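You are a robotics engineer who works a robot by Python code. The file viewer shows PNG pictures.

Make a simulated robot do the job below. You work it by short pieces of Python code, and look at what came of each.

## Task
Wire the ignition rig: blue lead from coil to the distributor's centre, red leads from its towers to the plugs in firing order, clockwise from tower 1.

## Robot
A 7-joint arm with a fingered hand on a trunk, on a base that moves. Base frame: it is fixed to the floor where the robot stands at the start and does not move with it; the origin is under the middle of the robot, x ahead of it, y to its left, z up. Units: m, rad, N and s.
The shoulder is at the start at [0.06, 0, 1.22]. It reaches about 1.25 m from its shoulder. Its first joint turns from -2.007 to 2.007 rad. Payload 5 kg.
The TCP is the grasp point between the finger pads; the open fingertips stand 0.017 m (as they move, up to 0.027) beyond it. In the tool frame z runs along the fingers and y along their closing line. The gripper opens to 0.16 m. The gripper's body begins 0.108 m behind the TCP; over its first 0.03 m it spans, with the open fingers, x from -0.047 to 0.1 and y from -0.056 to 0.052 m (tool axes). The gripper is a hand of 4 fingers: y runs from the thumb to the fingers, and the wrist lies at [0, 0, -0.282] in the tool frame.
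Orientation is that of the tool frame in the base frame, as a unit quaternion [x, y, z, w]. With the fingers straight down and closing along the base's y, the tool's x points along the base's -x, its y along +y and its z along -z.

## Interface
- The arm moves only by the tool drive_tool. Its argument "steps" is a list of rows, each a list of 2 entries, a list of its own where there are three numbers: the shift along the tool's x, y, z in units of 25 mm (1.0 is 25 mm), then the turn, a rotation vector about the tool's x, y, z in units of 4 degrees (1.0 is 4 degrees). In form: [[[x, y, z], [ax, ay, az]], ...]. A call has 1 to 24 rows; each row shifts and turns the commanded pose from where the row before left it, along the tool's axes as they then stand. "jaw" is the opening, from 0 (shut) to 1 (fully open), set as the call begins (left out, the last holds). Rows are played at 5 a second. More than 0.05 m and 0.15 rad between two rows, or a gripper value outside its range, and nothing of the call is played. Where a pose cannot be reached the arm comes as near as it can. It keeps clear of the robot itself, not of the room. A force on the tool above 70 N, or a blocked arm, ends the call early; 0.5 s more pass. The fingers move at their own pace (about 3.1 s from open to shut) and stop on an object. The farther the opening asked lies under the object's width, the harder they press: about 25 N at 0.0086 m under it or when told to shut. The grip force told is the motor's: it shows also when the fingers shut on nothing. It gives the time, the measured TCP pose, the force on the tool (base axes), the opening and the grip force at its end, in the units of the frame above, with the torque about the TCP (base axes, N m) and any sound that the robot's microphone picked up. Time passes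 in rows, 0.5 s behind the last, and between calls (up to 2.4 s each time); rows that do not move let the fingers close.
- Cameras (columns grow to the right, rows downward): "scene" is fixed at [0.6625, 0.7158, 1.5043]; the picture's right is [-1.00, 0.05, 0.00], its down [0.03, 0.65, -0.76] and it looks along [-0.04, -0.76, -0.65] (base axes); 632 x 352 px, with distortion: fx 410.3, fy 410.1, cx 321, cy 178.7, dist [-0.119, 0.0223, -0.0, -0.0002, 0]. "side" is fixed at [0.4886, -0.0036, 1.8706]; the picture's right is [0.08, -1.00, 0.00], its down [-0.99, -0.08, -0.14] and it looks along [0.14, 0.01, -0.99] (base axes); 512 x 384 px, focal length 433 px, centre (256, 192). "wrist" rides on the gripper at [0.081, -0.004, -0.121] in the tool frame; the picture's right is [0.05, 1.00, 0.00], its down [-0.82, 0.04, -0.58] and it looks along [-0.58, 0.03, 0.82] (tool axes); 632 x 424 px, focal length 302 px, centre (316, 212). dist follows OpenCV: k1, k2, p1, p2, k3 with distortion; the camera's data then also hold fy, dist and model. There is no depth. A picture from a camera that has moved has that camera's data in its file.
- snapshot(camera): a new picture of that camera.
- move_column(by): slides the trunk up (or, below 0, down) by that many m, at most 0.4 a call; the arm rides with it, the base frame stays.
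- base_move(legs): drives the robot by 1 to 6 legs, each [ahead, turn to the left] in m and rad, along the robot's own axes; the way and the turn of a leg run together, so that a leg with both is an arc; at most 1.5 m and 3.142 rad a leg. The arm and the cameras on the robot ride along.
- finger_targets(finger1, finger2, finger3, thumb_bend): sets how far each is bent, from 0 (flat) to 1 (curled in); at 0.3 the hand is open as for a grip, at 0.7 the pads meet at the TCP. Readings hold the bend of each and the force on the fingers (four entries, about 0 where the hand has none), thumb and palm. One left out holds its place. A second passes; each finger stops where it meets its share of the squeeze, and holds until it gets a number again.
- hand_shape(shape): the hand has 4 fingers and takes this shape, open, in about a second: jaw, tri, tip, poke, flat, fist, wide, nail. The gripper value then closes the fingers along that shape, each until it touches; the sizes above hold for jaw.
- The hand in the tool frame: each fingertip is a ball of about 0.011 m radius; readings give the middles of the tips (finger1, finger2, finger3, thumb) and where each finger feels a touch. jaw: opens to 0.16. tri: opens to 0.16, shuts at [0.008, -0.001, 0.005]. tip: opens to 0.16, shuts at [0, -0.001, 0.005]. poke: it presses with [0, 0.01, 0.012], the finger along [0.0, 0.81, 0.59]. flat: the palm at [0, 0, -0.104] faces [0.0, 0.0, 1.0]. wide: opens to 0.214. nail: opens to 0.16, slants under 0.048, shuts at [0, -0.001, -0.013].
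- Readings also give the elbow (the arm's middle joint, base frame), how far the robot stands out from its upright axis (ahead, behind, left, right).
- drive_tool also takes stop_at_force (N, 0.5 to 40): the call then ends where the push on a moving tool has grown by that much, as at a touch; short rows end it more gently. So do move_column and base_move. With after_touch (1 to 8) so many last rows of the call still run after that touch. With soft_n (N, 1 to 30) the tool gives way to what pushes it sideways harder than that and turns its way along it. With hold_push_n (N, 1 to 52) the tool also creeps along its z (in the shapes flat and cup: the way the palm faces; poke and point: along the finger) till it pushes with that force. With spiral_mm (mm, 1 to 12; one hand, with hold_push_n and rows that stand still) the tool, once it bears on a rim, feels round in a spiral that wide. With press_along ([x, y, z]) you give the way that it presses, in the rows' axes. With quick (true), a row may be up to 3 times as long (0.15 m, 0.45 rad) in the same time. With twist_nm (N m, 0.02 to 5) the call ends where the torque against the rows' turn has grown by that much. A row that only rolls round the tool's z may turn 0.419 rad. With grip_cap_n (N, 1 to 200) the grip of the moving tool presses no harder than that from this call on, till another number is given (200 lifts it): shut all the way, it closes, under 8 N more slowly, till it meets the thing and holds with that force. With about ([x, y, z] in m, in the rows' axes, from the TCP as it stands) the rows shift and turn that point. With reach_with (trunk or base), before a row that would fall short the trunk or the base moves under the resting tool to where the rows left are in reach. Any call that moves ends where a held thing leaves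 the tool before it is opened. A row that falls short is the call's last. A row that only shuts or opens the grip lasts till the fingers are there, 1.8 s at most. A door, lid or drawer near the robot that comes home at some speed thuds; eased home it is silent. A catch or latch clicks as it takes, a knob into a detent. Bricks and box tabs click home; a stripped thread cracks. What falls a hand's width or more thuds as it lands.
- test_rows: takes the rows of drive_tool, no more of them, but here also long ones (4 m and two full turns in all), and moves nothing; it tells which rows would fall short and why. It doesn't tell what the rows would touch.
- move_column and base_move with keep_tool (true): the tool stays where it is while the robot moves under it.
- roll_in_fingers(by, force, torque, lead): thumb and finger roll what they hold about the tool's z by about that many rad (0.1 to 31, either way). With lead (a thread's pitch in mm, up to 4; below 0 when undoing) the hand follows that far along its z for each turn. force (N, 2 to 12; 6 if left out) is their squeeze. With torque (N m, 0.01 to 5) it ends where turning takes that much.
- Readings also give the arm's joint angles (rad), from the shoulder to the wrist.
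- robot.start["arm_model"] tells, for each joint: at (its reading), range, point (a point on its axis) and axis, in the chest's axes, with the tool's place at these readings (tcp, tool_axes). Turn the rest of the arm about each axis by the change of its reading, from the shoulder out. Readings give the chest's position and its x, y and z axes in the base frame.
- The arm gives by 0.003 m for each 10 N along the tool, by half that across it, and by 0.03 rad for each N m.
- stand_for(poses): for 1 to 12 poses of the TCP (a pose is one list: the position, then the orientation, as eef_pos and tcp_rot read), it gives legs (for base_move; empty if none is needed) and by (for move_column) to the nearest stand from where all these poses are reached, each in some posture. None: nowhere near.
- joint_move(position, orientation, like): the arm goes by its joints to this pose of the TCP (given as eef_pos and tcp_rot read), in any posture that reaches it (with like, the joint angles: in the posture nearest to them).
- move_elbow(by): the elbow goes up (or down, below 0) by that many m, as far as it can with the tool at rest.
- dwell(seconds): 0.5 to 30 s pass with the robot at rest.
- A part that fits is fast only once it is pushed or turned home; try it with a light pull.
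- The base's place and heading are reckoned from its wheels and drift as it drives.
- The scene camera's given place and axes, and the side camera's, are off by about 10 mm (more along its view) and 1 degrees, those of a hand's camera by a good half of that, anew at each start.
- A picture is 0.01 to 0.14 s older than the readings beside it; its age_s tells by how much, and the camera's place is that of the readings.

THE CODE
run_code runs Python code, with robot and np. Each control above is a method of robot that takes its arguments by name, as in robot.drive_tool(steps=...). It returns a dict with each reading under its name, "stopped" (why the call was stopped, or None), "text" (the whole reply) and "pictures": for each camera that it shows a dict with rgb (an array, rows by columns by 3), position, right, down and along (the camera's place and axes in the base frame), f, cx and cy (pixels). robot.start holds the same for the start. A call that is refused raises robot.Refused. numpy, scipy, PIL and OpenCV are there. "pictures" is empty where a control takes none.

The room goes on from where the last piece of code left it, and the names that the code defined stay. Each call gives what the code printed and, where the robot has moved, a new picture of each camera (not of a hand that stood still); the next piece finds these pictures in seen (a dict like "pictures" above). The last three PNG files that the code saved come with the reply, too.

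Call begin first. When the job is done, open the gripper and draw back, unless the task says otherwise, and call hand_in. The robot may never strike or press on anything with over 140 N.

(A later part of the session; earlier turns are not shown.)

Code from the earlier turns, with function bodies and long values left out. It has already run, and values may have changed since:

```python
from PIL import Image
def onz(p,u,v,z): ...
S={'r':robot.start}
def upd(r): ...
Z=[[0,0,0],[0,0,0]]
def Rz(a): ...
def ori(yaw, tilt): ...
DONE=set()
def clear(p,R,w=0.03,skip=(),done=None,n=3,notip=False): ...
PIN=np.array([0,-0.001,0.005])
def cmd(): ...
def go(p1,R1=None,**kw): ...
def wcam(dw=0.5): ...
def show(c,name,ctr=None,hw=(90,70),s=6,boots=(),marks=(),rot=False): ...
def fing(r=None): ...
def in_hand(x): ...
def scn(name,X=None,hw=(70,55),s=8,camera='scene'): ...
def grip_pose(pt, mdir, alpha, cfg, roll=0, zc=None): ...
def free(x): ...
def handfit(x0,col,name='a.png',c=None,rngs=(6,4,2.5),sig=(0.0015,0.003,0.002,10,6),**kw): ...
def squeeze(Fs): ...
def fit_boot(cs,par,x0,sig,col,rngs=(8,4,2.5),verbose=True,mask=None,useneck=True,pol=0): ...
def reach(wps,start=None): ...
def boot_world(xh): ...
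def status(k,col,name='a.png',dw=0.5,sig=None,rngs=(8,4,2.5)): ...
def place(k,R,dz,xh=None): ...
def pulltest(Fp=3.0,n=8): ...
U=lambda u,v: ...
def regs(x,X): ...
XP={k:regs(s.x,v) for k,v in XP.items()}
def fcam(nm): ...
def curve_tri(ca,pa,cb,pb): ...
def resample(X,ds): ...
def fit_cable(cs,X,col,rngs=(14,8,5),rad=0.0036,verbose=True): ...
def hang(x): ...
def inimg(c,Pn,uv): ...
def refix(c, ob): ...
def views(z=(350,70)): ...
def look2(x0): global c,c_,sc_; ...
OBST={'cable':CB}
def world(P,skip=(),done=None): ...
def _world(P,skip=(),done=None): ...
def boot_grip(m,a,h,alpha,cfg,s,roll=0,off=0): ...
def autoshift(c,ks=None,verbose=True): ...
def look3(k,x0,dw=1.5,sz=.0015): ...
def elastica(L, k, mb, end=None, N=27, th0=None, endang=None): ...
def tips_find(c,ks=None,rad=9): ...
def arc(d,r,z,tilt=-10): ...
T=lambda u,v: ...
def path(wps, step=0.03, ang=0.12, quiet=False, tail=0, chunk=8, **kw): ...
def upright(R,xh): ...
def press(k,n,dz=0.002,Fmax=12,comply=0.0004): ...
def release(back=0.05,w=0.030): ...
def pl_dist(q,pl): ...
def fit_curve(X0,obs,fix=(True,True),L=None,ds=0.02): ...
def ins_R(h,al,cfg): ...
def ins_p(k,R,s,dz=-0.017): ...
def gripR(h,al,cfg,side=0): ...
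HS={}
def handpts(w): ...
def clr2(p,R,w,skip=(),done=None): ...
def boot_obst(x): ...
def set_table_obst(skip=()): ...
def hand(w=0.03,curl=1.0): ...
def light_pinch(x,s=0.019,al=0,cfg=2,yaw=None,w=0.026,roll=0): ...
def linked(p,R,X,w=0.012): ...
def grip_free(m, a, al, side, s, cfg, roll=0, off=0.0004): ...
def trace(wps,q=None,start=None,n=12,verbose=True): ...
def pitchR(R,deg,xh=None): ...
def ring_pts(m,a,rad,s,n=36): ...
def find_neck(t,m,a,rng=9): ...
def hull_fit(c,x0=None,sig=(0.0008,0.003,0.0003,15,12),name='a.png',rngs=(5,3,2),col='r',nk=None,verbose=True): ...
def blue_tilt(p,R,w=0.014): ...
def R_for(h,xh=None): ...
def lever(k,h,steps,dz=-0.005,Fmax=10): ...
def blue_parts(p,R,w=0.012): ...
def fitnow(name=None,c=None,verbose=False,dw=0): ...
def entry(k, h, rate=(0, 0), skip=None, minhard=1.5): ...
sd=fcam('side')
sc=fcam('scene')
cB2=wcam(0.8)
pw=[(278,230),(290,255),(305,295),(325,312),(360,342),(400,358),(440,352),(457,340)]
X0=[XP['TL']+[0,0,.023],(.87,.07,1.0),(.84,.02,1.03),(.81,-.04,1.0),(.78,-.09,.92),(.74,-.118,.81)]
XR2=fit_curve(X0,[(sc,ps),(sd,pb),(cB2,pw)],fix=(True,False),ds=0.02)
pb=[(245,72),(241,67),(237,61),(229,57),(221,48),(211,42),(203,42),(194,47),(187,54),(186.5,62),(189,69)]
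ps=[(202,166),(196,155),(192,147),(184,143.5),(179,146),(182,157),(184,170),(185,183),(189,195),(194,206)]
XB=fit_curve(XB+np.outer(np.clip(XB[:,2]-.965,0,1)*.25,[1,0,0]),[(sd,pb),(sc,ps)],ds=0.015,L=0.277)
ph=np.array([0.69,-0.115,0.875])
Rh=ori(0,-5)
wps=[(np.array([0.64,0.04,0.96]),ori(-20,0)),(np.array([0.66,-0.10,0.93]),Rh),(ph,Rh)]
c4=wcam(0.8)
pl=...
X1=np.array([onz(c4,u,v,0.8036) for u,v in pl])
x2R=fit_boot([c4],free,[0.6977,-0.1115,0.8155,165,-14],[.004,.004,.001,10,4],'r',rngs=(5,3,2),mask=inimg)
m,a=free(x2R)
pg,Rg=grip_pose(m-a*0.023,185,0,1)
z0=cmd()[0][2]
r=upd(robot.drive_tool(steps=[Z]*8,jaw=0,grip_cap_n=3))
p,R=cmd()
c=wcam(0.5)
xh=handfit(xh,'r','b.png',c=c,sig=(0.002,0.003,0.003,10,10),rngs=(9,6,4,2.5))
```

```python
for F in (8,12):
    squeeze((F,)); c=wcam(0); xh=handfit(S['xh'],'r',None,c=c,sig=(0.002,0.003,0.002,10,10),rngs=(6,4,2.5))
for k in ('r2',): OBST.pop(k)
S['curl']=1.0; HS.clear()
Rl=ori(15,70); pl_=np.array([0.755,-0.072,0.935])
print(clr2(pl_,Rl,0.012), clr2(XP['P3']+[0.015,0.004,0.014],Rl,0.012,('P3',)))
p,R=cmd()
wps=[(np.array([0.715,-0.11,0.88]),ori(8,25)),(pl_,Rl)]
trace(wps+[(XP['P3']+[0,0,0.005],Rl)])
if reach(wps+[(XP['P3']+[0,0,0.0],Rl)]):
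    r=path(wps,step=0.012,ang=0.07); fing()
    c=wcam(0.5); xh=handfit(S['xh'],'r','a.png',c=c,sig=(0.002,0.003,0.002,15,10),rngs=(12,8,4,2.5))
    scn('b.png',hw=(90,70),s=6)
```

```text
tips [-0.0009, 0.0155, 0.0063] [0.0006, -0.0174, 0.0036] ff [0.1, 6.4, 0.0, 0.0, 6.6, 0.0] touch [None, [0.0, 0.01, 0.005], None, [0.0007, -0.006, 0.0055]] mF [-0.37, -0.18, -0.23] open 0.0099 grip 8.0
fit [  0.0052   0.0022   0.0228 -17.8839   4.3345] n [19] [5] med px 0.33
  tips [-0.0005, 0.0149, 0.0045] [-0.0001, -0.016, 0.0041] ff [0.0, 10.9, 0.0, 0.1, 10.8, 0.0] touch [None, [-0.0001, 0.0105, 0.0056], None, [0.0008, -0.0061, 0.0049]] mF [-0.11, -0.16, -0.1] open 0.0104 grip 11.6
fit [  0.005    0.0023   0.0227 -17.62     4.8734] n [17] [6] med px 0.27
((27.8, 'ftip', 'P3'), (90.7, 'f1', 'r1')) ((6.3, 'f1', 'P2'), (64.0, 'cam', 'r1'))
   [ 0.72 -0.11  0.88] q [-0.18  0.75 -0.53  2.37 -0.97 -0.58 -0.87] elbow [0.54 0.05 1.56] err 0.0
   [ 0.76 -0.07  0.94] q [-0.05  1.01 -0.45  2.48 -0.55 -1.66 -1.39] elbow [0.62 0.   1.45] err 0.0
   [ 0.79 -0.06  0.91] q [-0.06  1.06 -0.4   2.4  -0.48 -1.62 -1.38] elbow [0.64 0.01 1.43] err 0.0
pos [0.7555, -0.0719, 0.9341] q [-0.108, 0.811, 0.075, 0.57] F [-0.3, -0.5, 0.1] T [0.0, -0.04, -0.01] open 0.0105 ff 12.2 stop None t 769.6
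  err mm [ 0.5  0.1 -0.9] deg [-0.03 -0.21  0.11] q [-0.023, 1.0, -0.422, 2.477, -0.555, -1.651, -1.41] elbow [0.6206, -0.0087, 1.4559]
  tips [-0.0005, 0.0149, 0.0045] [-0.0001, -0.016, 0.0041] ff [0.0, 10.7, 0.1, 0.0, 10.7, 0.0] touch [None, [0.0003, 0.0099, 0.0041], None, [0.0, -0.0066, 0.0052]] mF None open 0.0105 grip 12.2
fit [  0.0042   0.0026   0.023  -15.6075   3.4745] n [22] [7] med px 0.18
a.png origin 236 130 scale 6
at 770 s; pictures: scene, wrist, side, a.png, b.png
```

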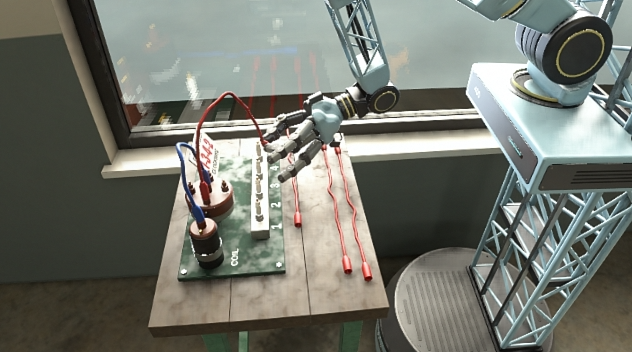

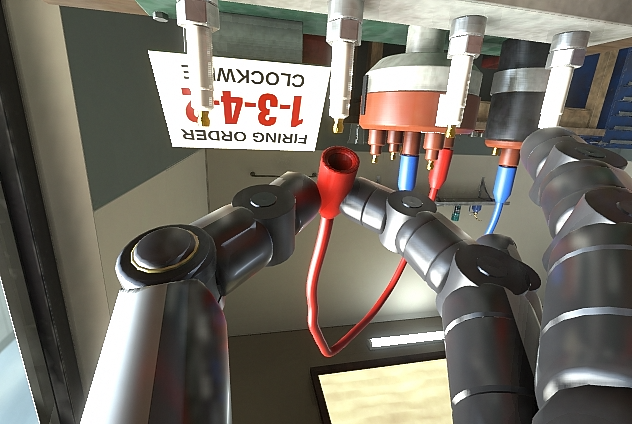

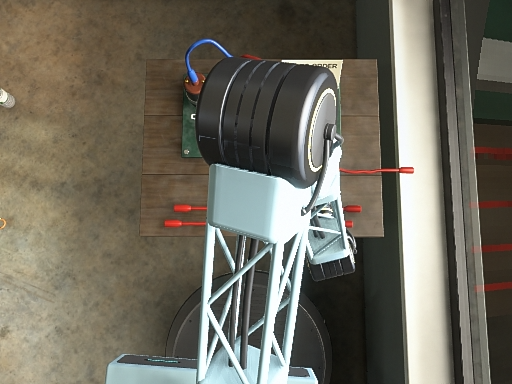

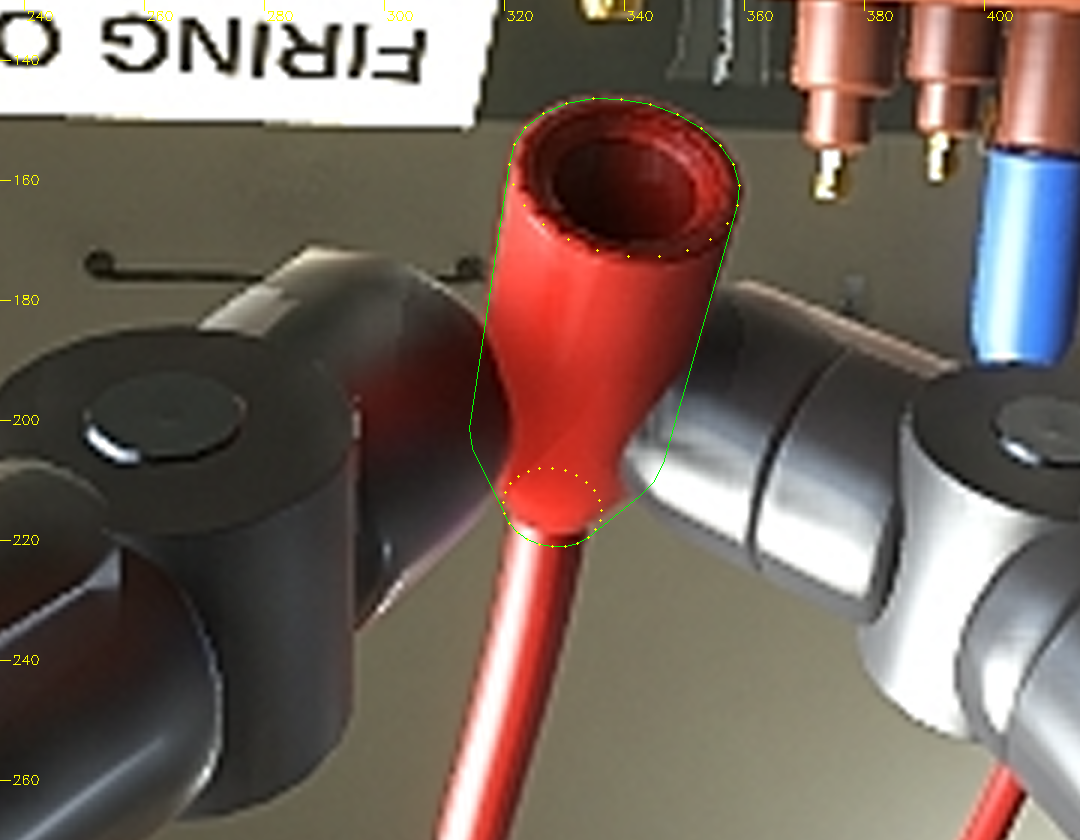

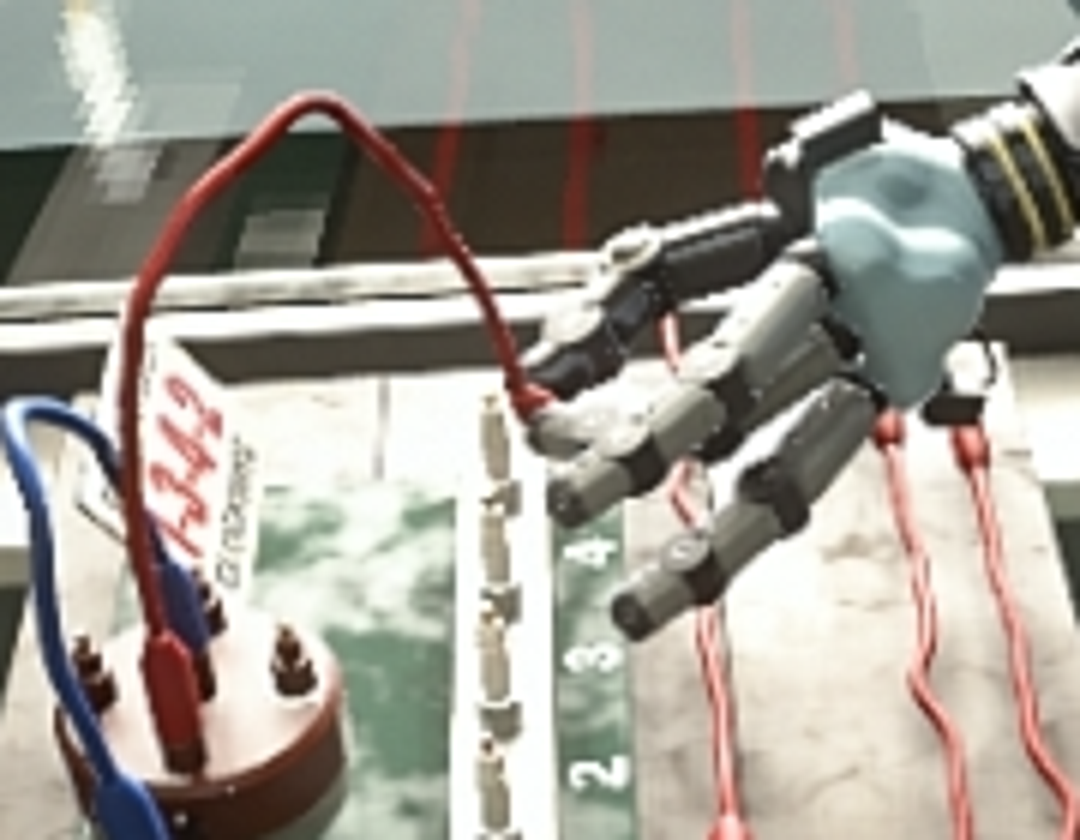

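```python
print(tips_find(c,['P2','P3','P4','T1','TR']))
hv=Rz(15)@np.array([1.,0,0]); R=cmd()[1]
m_t,a_t=in_hand(S['xh'])
pa_=XP['P3']+hv*0.011+[0,0,0.012]-R@m_t; pb_=XP['P3']+hv*0.011+[0,0,-0.0005]-R@m_t
print(clr2(pb_,R,0.012,('P3',)))
r=path([(pa_,R)],step=0.01,quiet=True); r=go(pb_,R,step=0.003,stop_at_force=2.5,tail=2)
c=wcam(0); print(tips_find(c,['P2','P3','P4'])); xh=handfit(S['xh'],'r',None,c=c,sig=(0.002,0.003,0.002,15,10),rngs=(6,4,2.5))
show(c,'a.png',ctr=(335,170),hw=(70,60),s=7,boots=[boot_world(xh)],marks=[XP['P3']])
print(((boot_world(xh)[0]-XP['P3'])*1000).round(1))
```

```text
{'P2': array([ 2.5   , -0.5884]), 'P3': array([ 1.8834, -0.9427]), 'P4': array([ 3.3606, -3.0154])}
((5.1, 'f1', 'P2'), (70.3, 'cam', 'r1'))
pos [0.8025, -0.0589, 0.9234] q [-0.109, 0.81, 0.076, 0.571] F [-0.9, 0.5, -0.3] T [0.02, 0.01, 0.02] open 0.0105 ff 11.9 stop None t 773.3
  err mm [0.6 0.  0.6] deg [ 0.03 -0.28  0.23] q [-0.056, 1.004, -0.387, 2.386, -0.496, -1.56, -1.374] elbow [0.6249, 0.0073, 1.4524]
{'P2': array([ 2.5487, -1.7784]), 'P3': array([ 3.0067, -2.6226]), 'P4': array([ 3.5059, -4.3798])}
fit [  0.0046   0.0028   0.0228 -15.7707   3.0205] n [18] [6] med px 0.16
a.png origin 265 110 scale 7
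[11.3  2.9 -0.3]
at 773 s; pictures: scene, wrist, side, a.png
```

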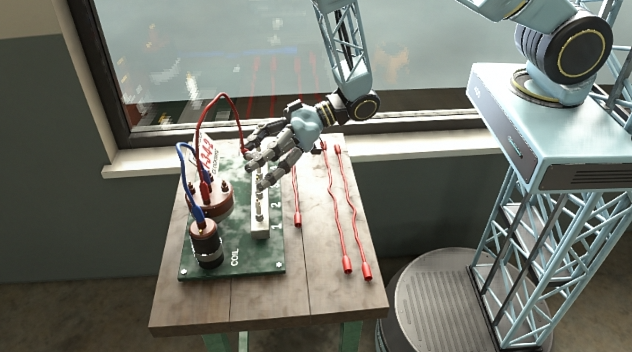

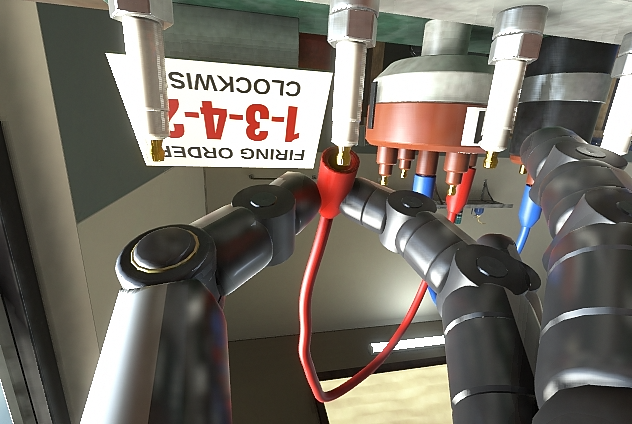

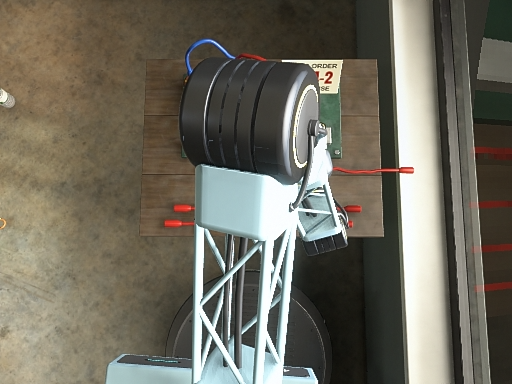

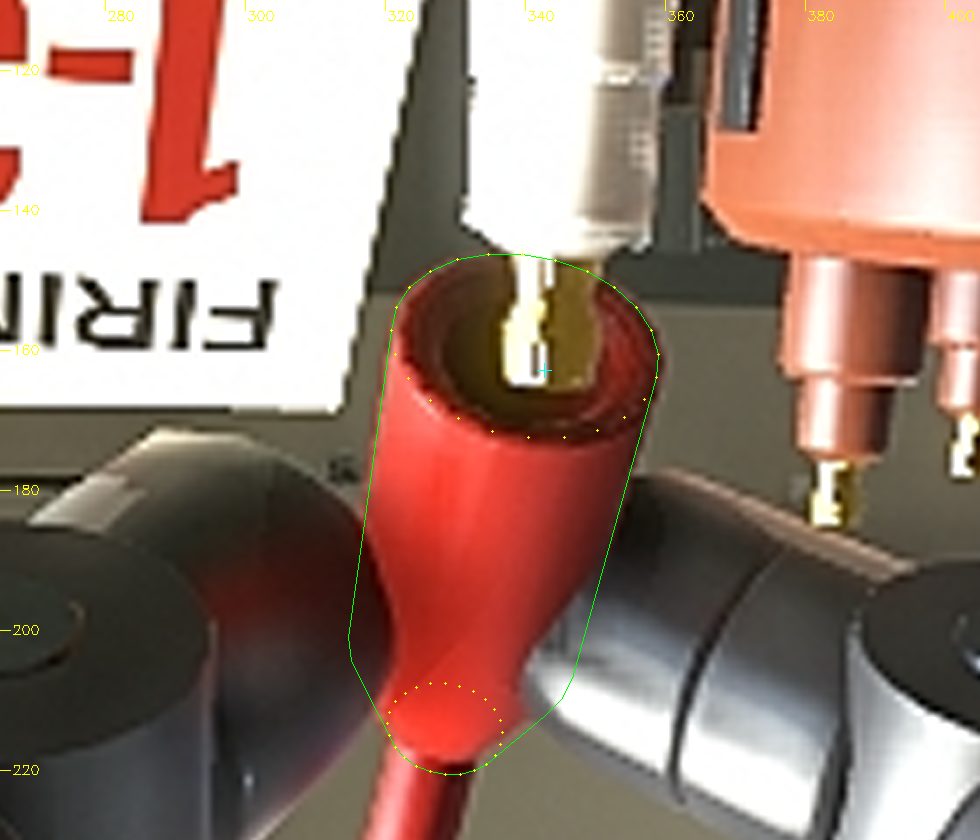

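```python
p0,R=cmd(); p0=p0+np.array([0,0.0005,0])
xt=S['xh'].copy(); xt[3]=20; xt[4]=2
p_end=place('P3',R,-0.0045,xt); print('travel',((p_end-p0)*1000).round(1))
D=(p0-p_end)@hv
for d in (0.011,0.016,0.020,0.024,0.027,0.030):
    if d>D+0.0045: break
    p1=p0-hv*d; r=go(p1,R,step=0.002,tail=2,quiet=True,stop_at_force=4); 
    if not r['stopped']: S['cmd']=(p1,R)
    c=wcam(0); xh=handfit(S['xh'],'r',None,c=c,sig=(0.001,0.003,0.001,20,10),rngs=(10,6,4,2.5),verbose=False)
    print(d,xh,r.get('mean force'),r['opening'],((boot_world(xh)[0]-XP['P3'])*1000).round(1))
    if r['stopped'] or xh[3]>19: break
show(c,'a.png',ctr=(335,170),hw=(70,60),s=7,boots=[boot_world(xh)],marks=[XP['P3']])
```

```text
travel [-25.1  -6.7  -2.6]
0.011 [  0.0045   0.0026   0.0229 -14.7786   4.0584] [0.42, 0.05, 0.36] 0.0105 [ 0.9  0.8 -0.5]
0.016 [ 0.0049  0.0028  0.0229 -5.4254  2.5015] [2.5, 0.79, 1.79] 0.0104 [-0.   0.2 -1.9]
0.02 [0.0058 0.0024 0.0232 1.1557 3.3452] [1.92, 0.39, 1.17] 0.0104 [-0.6 -0.  -2.9]
0.024 [ 0.0098  0.0015  0.0165 -6.267   1.1509] [0.53, 0.77, -0.01] 0.0103 [-0.6 -2.   1.8]
0.027 [ 0.0107  0.0016  0.0158 -7.3711  0.3014] [1.21, 2.19, 0.0] 0.0102 [-2.7 -2.7  1.9]
0.03 [ 0.0107  0.0023  0.0216  7.4693 -2.6751] [1.66, 2.61, -0.42] 0.0095 [-2.1 -2.9 -2.5]
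a.png origin 265 110 scale 7
at 780 s; pictures: scene, wrist, side, a.png
```

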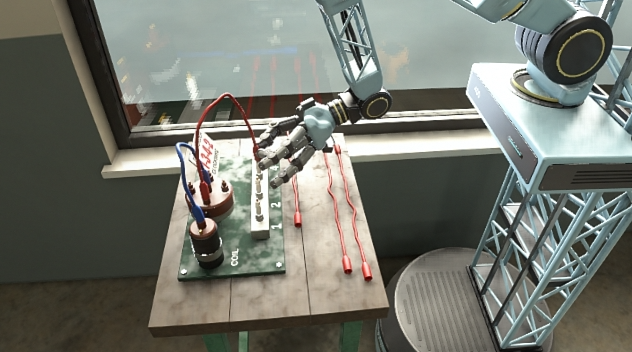

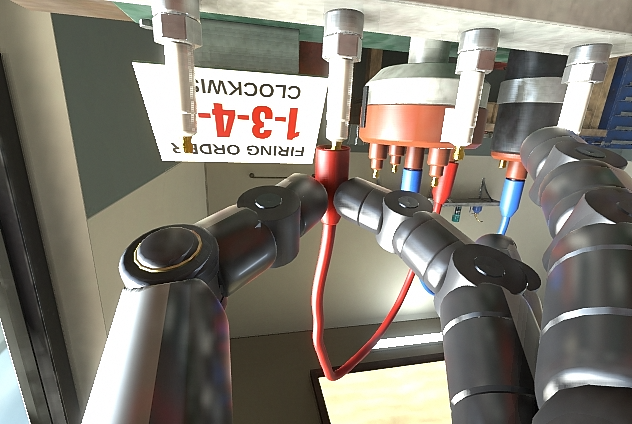

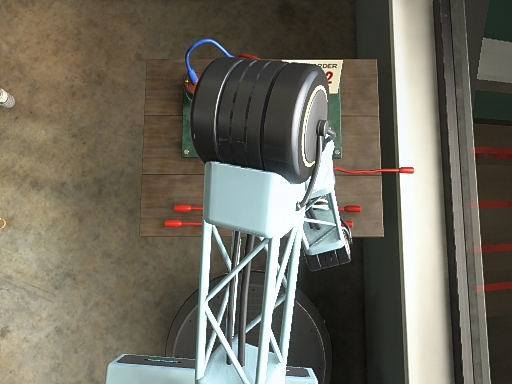

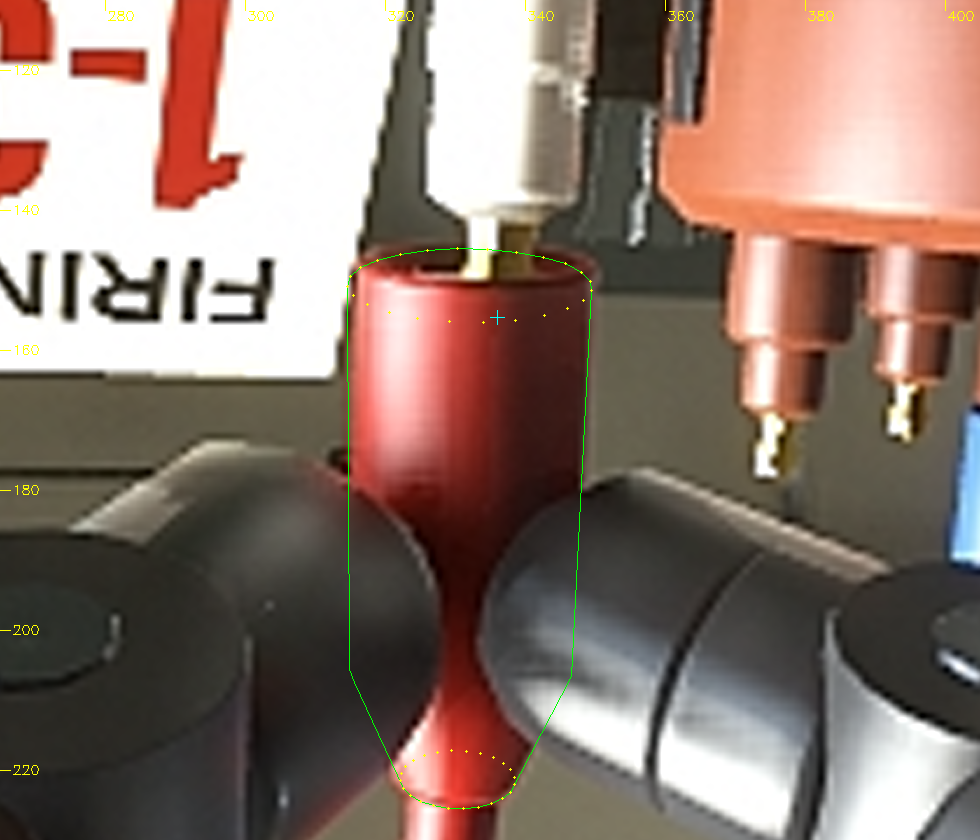

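```python
fing()
p,R=cmd(); lat=np.array([-hv[1],hv[0],0])
p1=p+hv*0.002+lat*0.0015; r=go(p1,R,step=0.001,tail=3,quiet=True); S['cmd']=(p1,R); fing()
c=wcam(0)
xh=handfit([0.009,0.002,0.023,20,-2],'r',None,c=c,sig=(0.002,0.003,0.002,20,10),rngs=(6,4,2.5)); print(boot_world(xh),((boot_world(xh)[0]-XP['P3'])*1000).round(1))
show(c,'a.png',ctr=(335,170),hw=(70,60),s=7,boots=[boot_world(xh)],marks=[XP['P3']])
sc=fcam('scene'); show(sc,'b.png',ctr=(260,155),hw=(25,22),s=20,boots=[boot_world(S['xh'])])
```

```text
tips [-0.0002, 0.0134, 0.0051] [-0.0004, -0.0135, 0.0024] ff [0.0, 10.3, 0.1, 0.0, 6.0, 0.0] touch [None, [0.0044, 0.0107, 0.0136], None, [-0.001, -0.0048, 0.0076]] mF [1.66, 2.61, -0.42] open 0.0095 grip 12.1
  tips [-0.0005, 0.0119, 0.005] [-0.0002, -0.0128, 0.0031] ff [0.0, 9.2, 0.0, 0.0, 8.2, 0.0] touch [None, [0.0043, 0.0091, 0.0143], None, [-0.0009, -0.0049, 0.0087]] mF [-0.05, 0.25, 0.15] open 0.0076 grip 12.1
fit [ 0.0099  0.0016  0.0244 16.2026 -2.1084] n [16] [6] med px 0.42
(array([ 0.7871, -0.0601,  0.8964]), array([-0.0509, -0.0528, -0.9973])) [ 2.  -0.8 -4.1]
a.png origin 265 110 scale 7
b.png origin 235 133 scale 20
at 782 s; pictures: scene, wrist, side, a.png, b.png
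```

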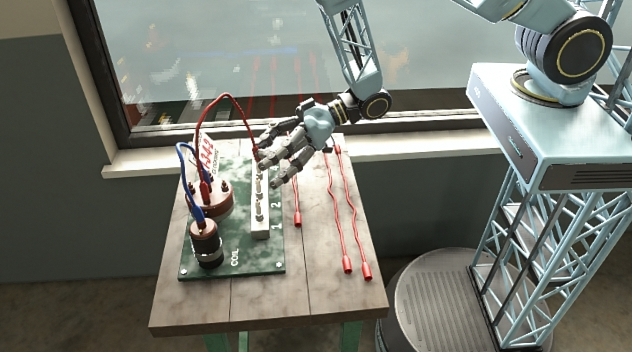

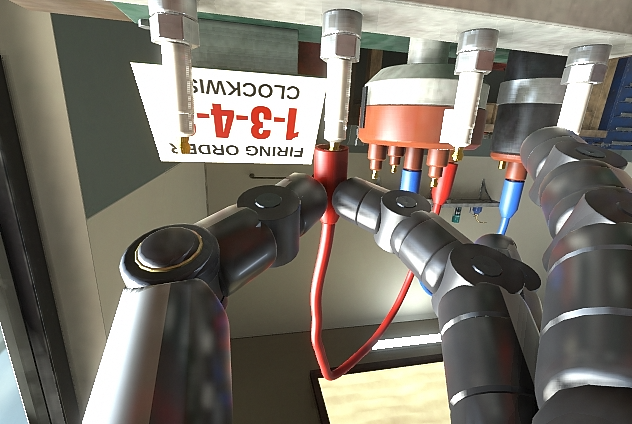

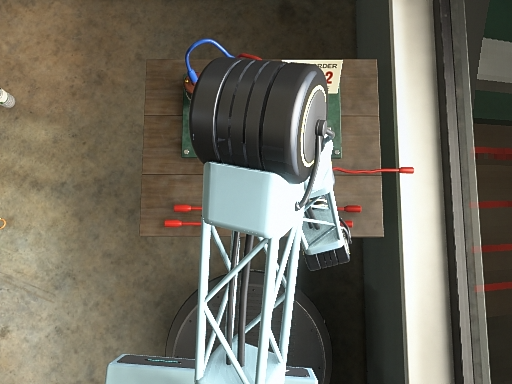

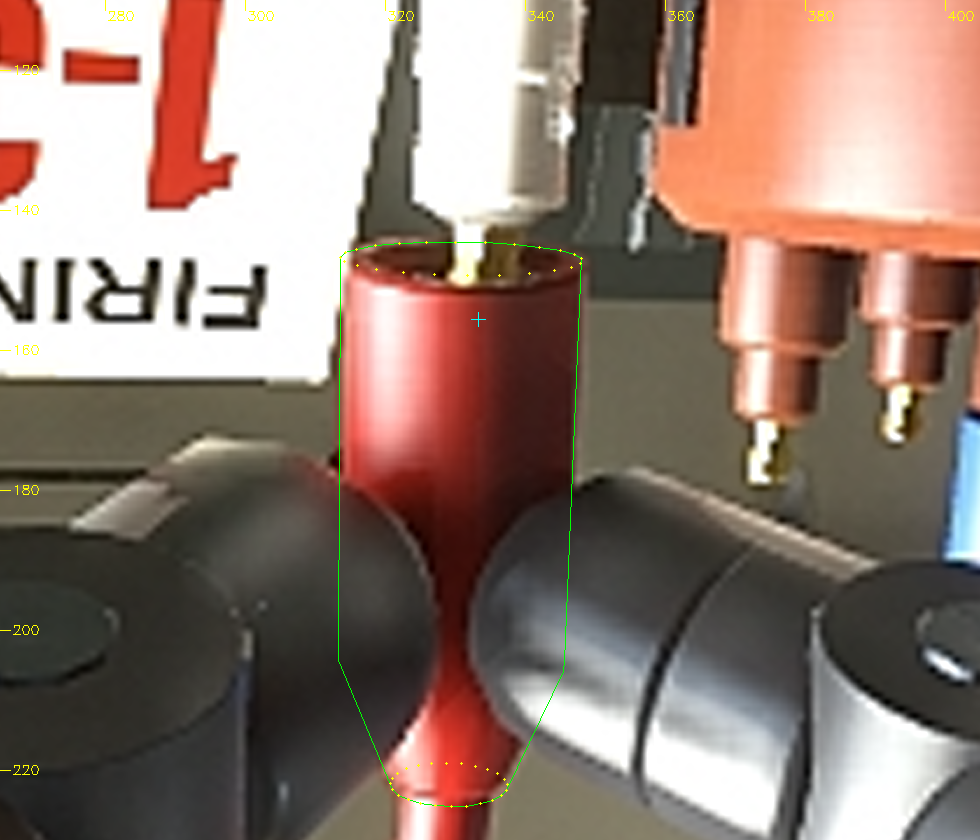

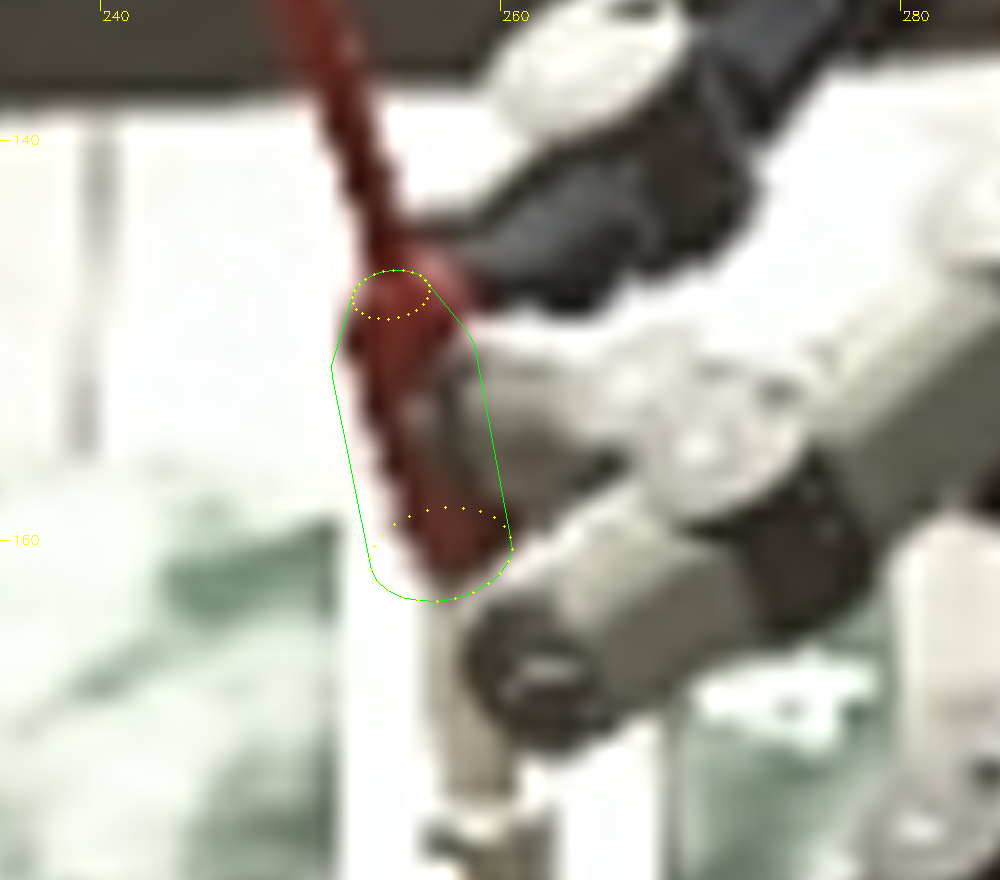

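```python
p,R=cmd(); p1=p+[-0.0005,0.0005,-0.002]; r=go(p1,R,step=0.002,tail=1,quiet=True); S['cmd']=(p1,R)
r=upd(robot.drive_tool(steps=[Z]*2))
sn=press('P3',4,dz=0.0017,Fmax=3.3); fing()
c=wcam(0)
xh=handfit(S['xh'],'r',None,c=c,sig=(0.002,0.003,0.002,20,10),rngs=(6,4,2.5)); print(boot_world(xh),((boot_world(xh)[0]-XP['P3'])*1000).round(1))
show(c,'a.png',ctr=(335,170),hw=(70,60),s=7,boots=[boot_world(xh)],marks=[XP['P3']])
```

```text
depth -7.8 z 0.9196 F [-0.25, 2.31, 1.21] open 0.0063 None
depth -9.5 z 0.9181 F [-0.42, 1.22, 3.12] open 0.0061 None
depth -11.2 z 0.9182 F [0.12, 0.74, 4.33] open 0.0056 None
force limit
  tips [-0.0007, 0.0122, 0.0056] [-0.0002, -0.0128, 0.0031] ff [0.0, 9.5, 0.0, 0.0, 7.8, 0.0] touch [None, [0.0035, 0.01, 0.0146], None, [-0.0012, -0.0056, 0.0101]] mF [0.12, 0.74, 4.33] open 0.0056 grip 12.0
fit [ 0.012   0.0014  0.0249 24.1314 -1.3957] n [16] [6] med px 0.63
(array([ 0.7919, -0.0567,  0.8903]), array([ 0.0793, -0.0047, -0.9968])) [  6.8   2.5 -10.2]
a.png origin 265 110 scale 7
at 786 s; pictures: scene, wrist, side, a.png
```

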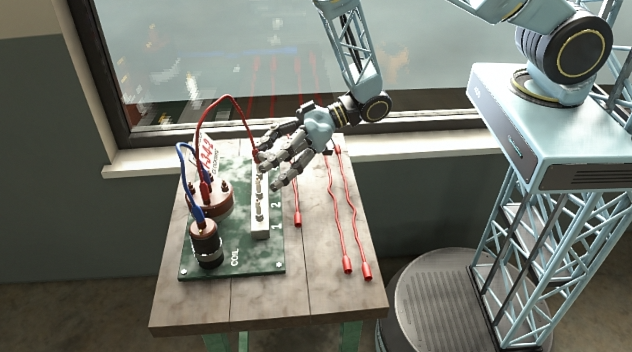

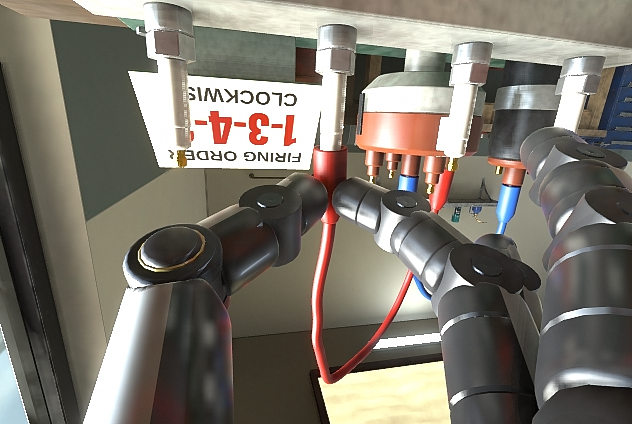

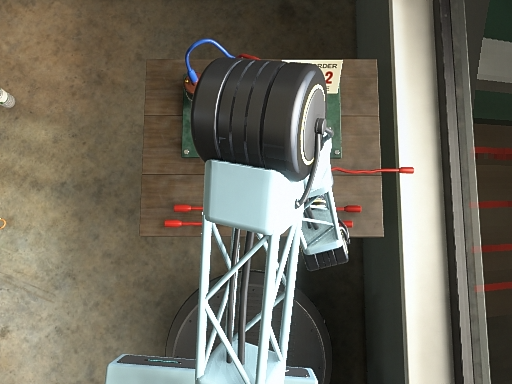

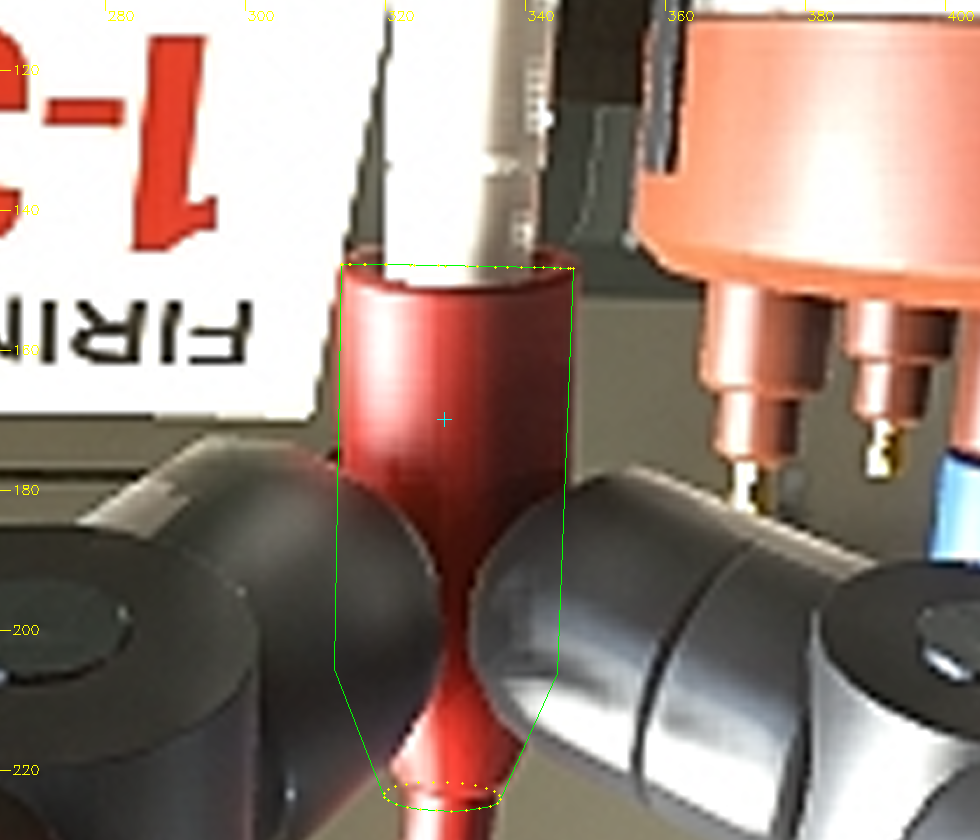

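```python
p,R=cmd()
pc=XP['P3']+[0,0.0005,0.0135]-R@PIN; print('shift',((pc-p)*1000).round(1),clr2(pc,R,0.024,('P3',)))
r=upd(robot.drive_tool(steps=[Z]*2,jaw=0.024/0.16,grip_cap_n=200))
r=go(pc,R,step=0.004,quiet=True); fing()
c=wcam(0)
xh=handfit([0.0,-0.001,0.023,20,0],'r',None,c=c,sig=(0.004,0.004,0.003,20,15),rngs=(10,6,4,2.5))
show(c,'a.png',ctr=(335,170),hw=(70,60),s=7,boots=[boot_world(xh)],marks=[XP['P3']])
print(boot_world(xh),((boot_world(xh)[0]-XP['P3'])*1000).round(1))
if abs(xh[0])<0.006 and abs(xh[1])<0.005:
    r=upd(robot.drive_tool(steps=[Z]*6,jaw=0,grip_cap_n=3)); fing()
c=wcam(0); show(c,'b.png',ctr=(335,170),hw=(70,60),s=7)
```

```text
shift [ 6.1  3.3 -0.3] ((16.7, 'f1', 'P2'), (75.8, 'cam', 'r1'))
  tips [0.0004, 0.0223, 0.007] [0.0007, -0.0248, 0.0038] ff [0.1, 0.0, 0.1, 0.0, 0.0, 0.0] touch None mF None open 0.0235 grip 0.0
fit [ 0.0032 -0.0014  0.0231 26.2551  1.4721] n [27] [6] med px 0.3
a.png origin 265 110 scale 7
(array([ 0.7903, -0.0571,  0.8909]), array([ 0.1029,  0.0538, -0.9932])) [ 5.2  2.2 -9.6]
  tips [-0.0002, 0.0161, 0.0056] [-0.0004, -0.0194, 0.0045] ff [0.0, 3.3, 0.1, 0.0, 3.9, 0.0] touch [None, [-0.0007, 0.0072, 0.0069], None, [-0.0017, -0.0101, 0.0063]] mF [-0.04, -0.38, 0.21] open 0.0125 grip 2.9
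b.png origin 265 110 scale 7
at 791 s; pictures: scene, wrist, side, a.png, b.png
```

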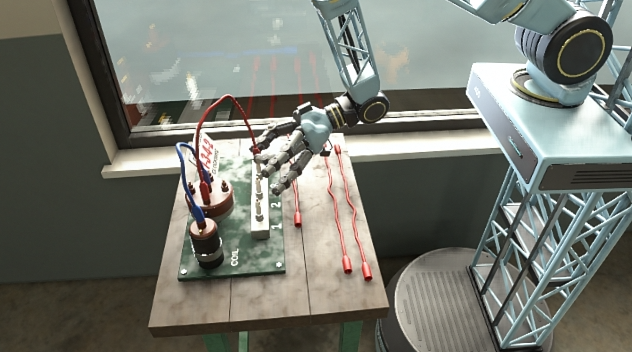

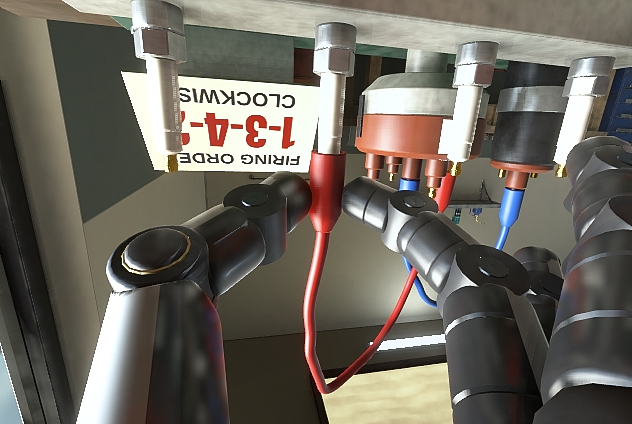

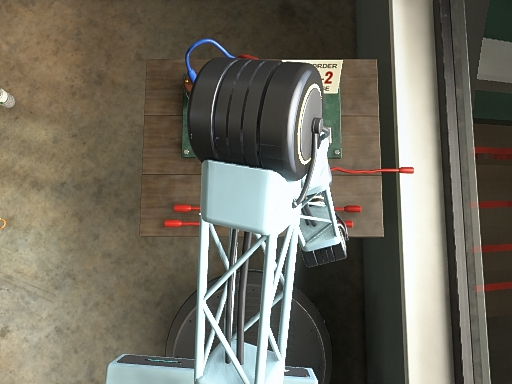

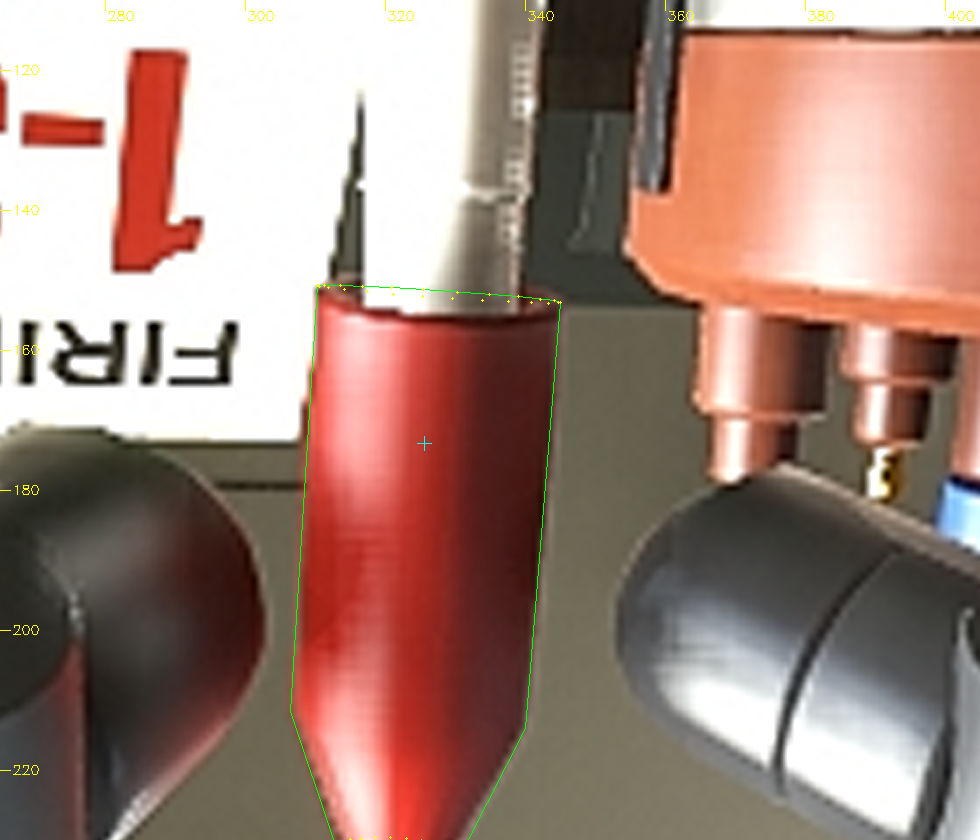

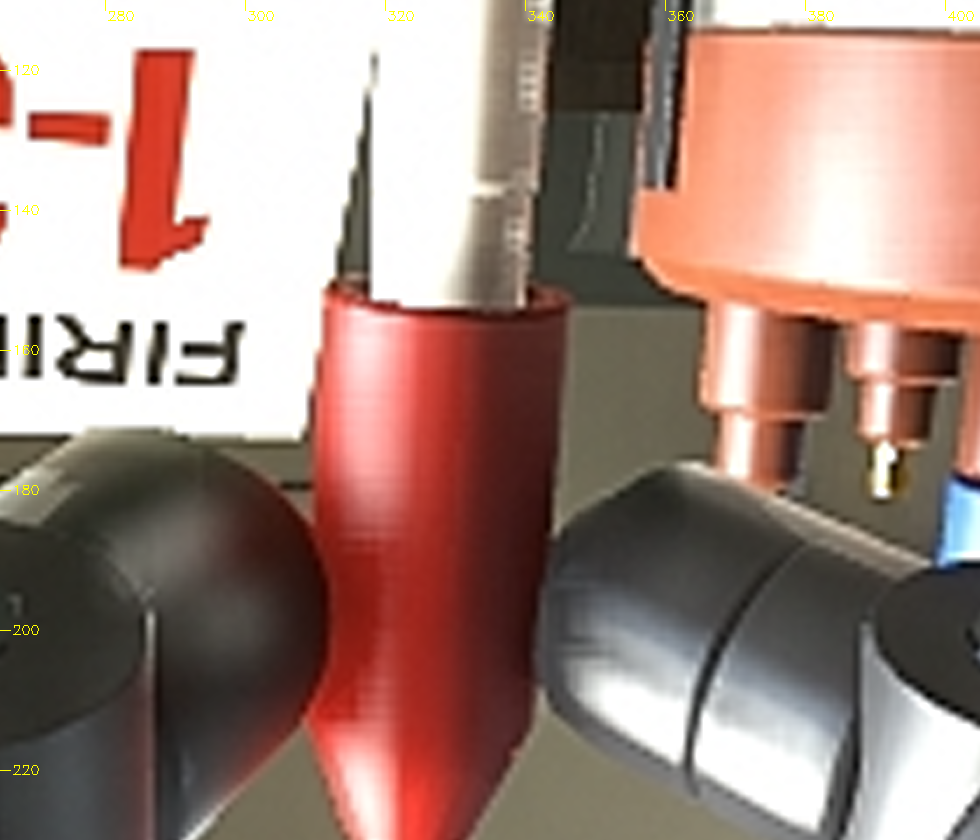

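```python
S['xh']=np.array([0.0005,-0.001,0.023,20,0.])
squeeze((8,14,20))
sn=press('P3',8,dz=0.002,Fmax=16); print(sn)
c=wcam(0); show(c,'a.png',ctr=(335,160),hw=(70,70),s=6)
if sn: pulltest()
```

```text
tips [-0.0001, 0.0149, 0.0063] [-0.0008, -0.0191, 0.0045] ff [0.0, 17.2, 0.0, 0.0, 17.1, 0.1] touch [None, [0.0004, 0.0071, 0.0061], None, [-0.0013, -0.0105, 0.0065]] mF [0.2, -0.89, -0.19] open 0.0119 grip 19.8
depth -12.0 z 0.9159 F [-0.19, -0.58, 3.81] open 0.0119 None
depth -14.0 z 0.9144 F [0.6, -0.3, 6.92] open 0.012 None
depth -16.0 z 0.913 F [-0.14, -0.44, 10.17] open 0.0118 None
depth -18.0 z 0.9111 F [-0.11, -0.24, 8.87] open 0.0118 None
  >> ['heard: snap']
depth -20.0 z 0.9093 F [0.02, -0.15, 8.76] open 0.0118 None
True
a.png origin 265 90 scale 6
  up 3.0 z 0.9097 F [0.25, -0.4, 0.76]
  up 1.4 z 0.9096 F [-0.67, -0.39, -0.23]
  up 1.1 z 0.9099 F [-0.92, -0.28, -1.17]
  up 0.8 z 0.9101 F [-1.24, -0.37, -3.05]
at 806 s; pictures: scene, wrist, side, a.png
```

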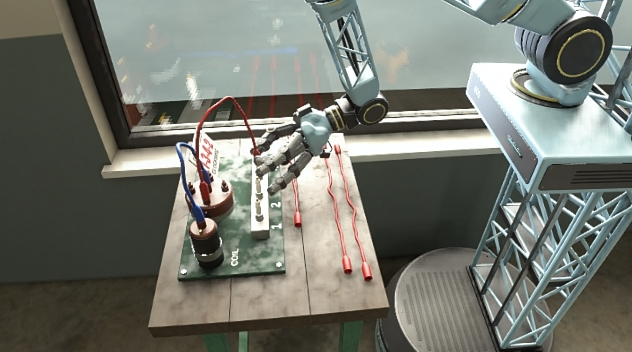

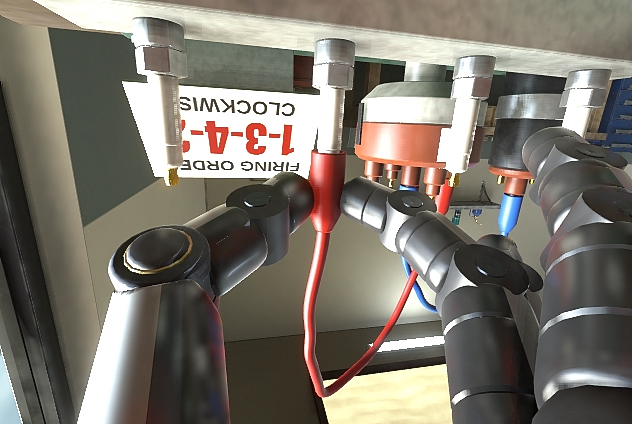

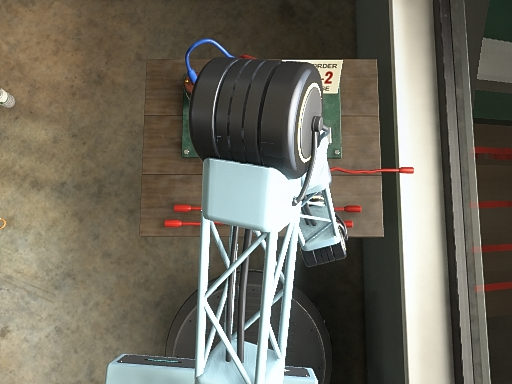

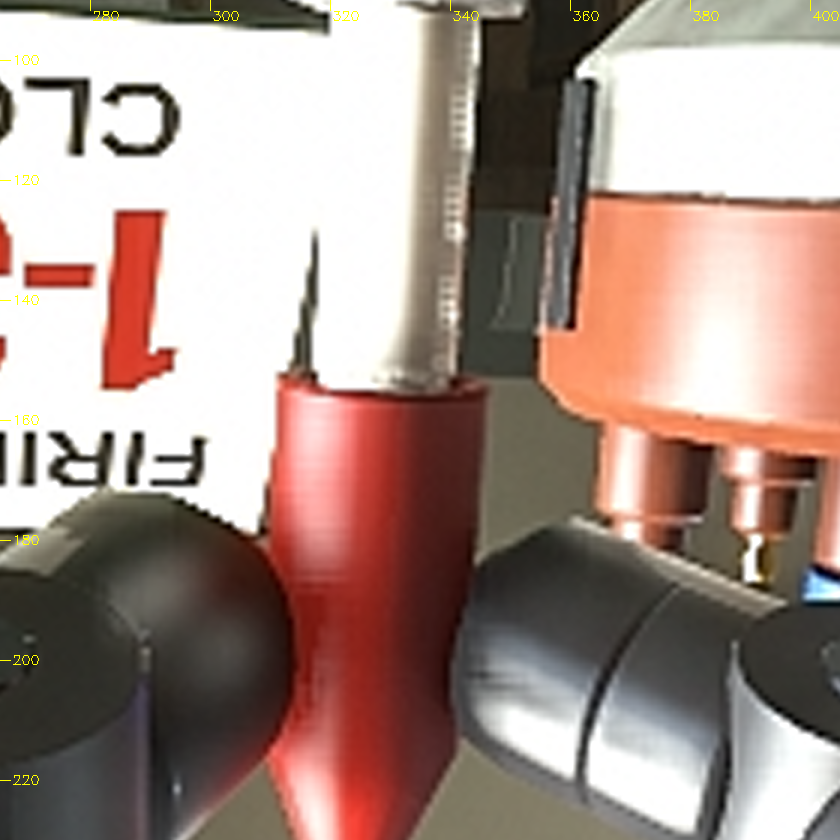

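```python
DONE.add('P3')
release(0.035)
p,R=cmd()
wps=[(p+[-0.03,-0.02,0.05],ori(5,45)),(np.array([0.70,-0.2,0.97]),ori(35,20))]
if reach(wps): r=path(wps)
cA=wcam(0.8); sd=fcam('side'); sc=fcam('scene')
Image.fromarray(cA['rgb']).resize((1264,848),Image.BICUBIC).save('a.png')
show(sd,'b.png',ctr=(255,100),hw=(80,70),s=7); show(sc,'c.png',ctr=(230,150),hw=(70,70),s=7)
```

```text
tips [-0.0007, 0.0256, 0.0052] [0.0002, -0.0278, 0.0044] ff [0.0, 0.0, 0.0, 0.1, 0.0, 0.1] touch None mF [-0.8, -0.23, -1.44] open 0.0313 grip 0.1
pos [0.7473, -0.0688, 0.9243] q [-0.108, 0.811, 0.075, 0.57] F [1.0, -0.6, 0.1] T [0.02, -0.01, 0.03] open 0.0313 ff 0.1 stop None t 810.0
  err mm [-1.  -0.6  2.1] deg [-0.06  0.05 -0.04] q [-0.023, 1.035, -0.414, 2.478, -0.539, -1.684, -1.424] elbow [0.6287, -0.0069, 1.441]
pos [0.6986, -0.2003, 0.9705] q [-0.299, 0.938, 0.054, 0.166] F [0.0, 0.4, 0.4] T [-0.02, -0.03, -0.01] open 0.0315 ff 0.1 stop None t 812.5
  err mm [-1.4 -0.3  0.5] deg [ 0.16 -0.02  0.38] q [-0.009, 0.602, -0.635, 2.208, -1.887, -0.702, -0.668] elbow [0.4908, -0.0244, 1.6148]
b.png origin 175 30 scale 7
c.png origin 160 80 scale 7
at 813 s; pictures: scene, wrist, side, a.png, b.png, c.png
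```

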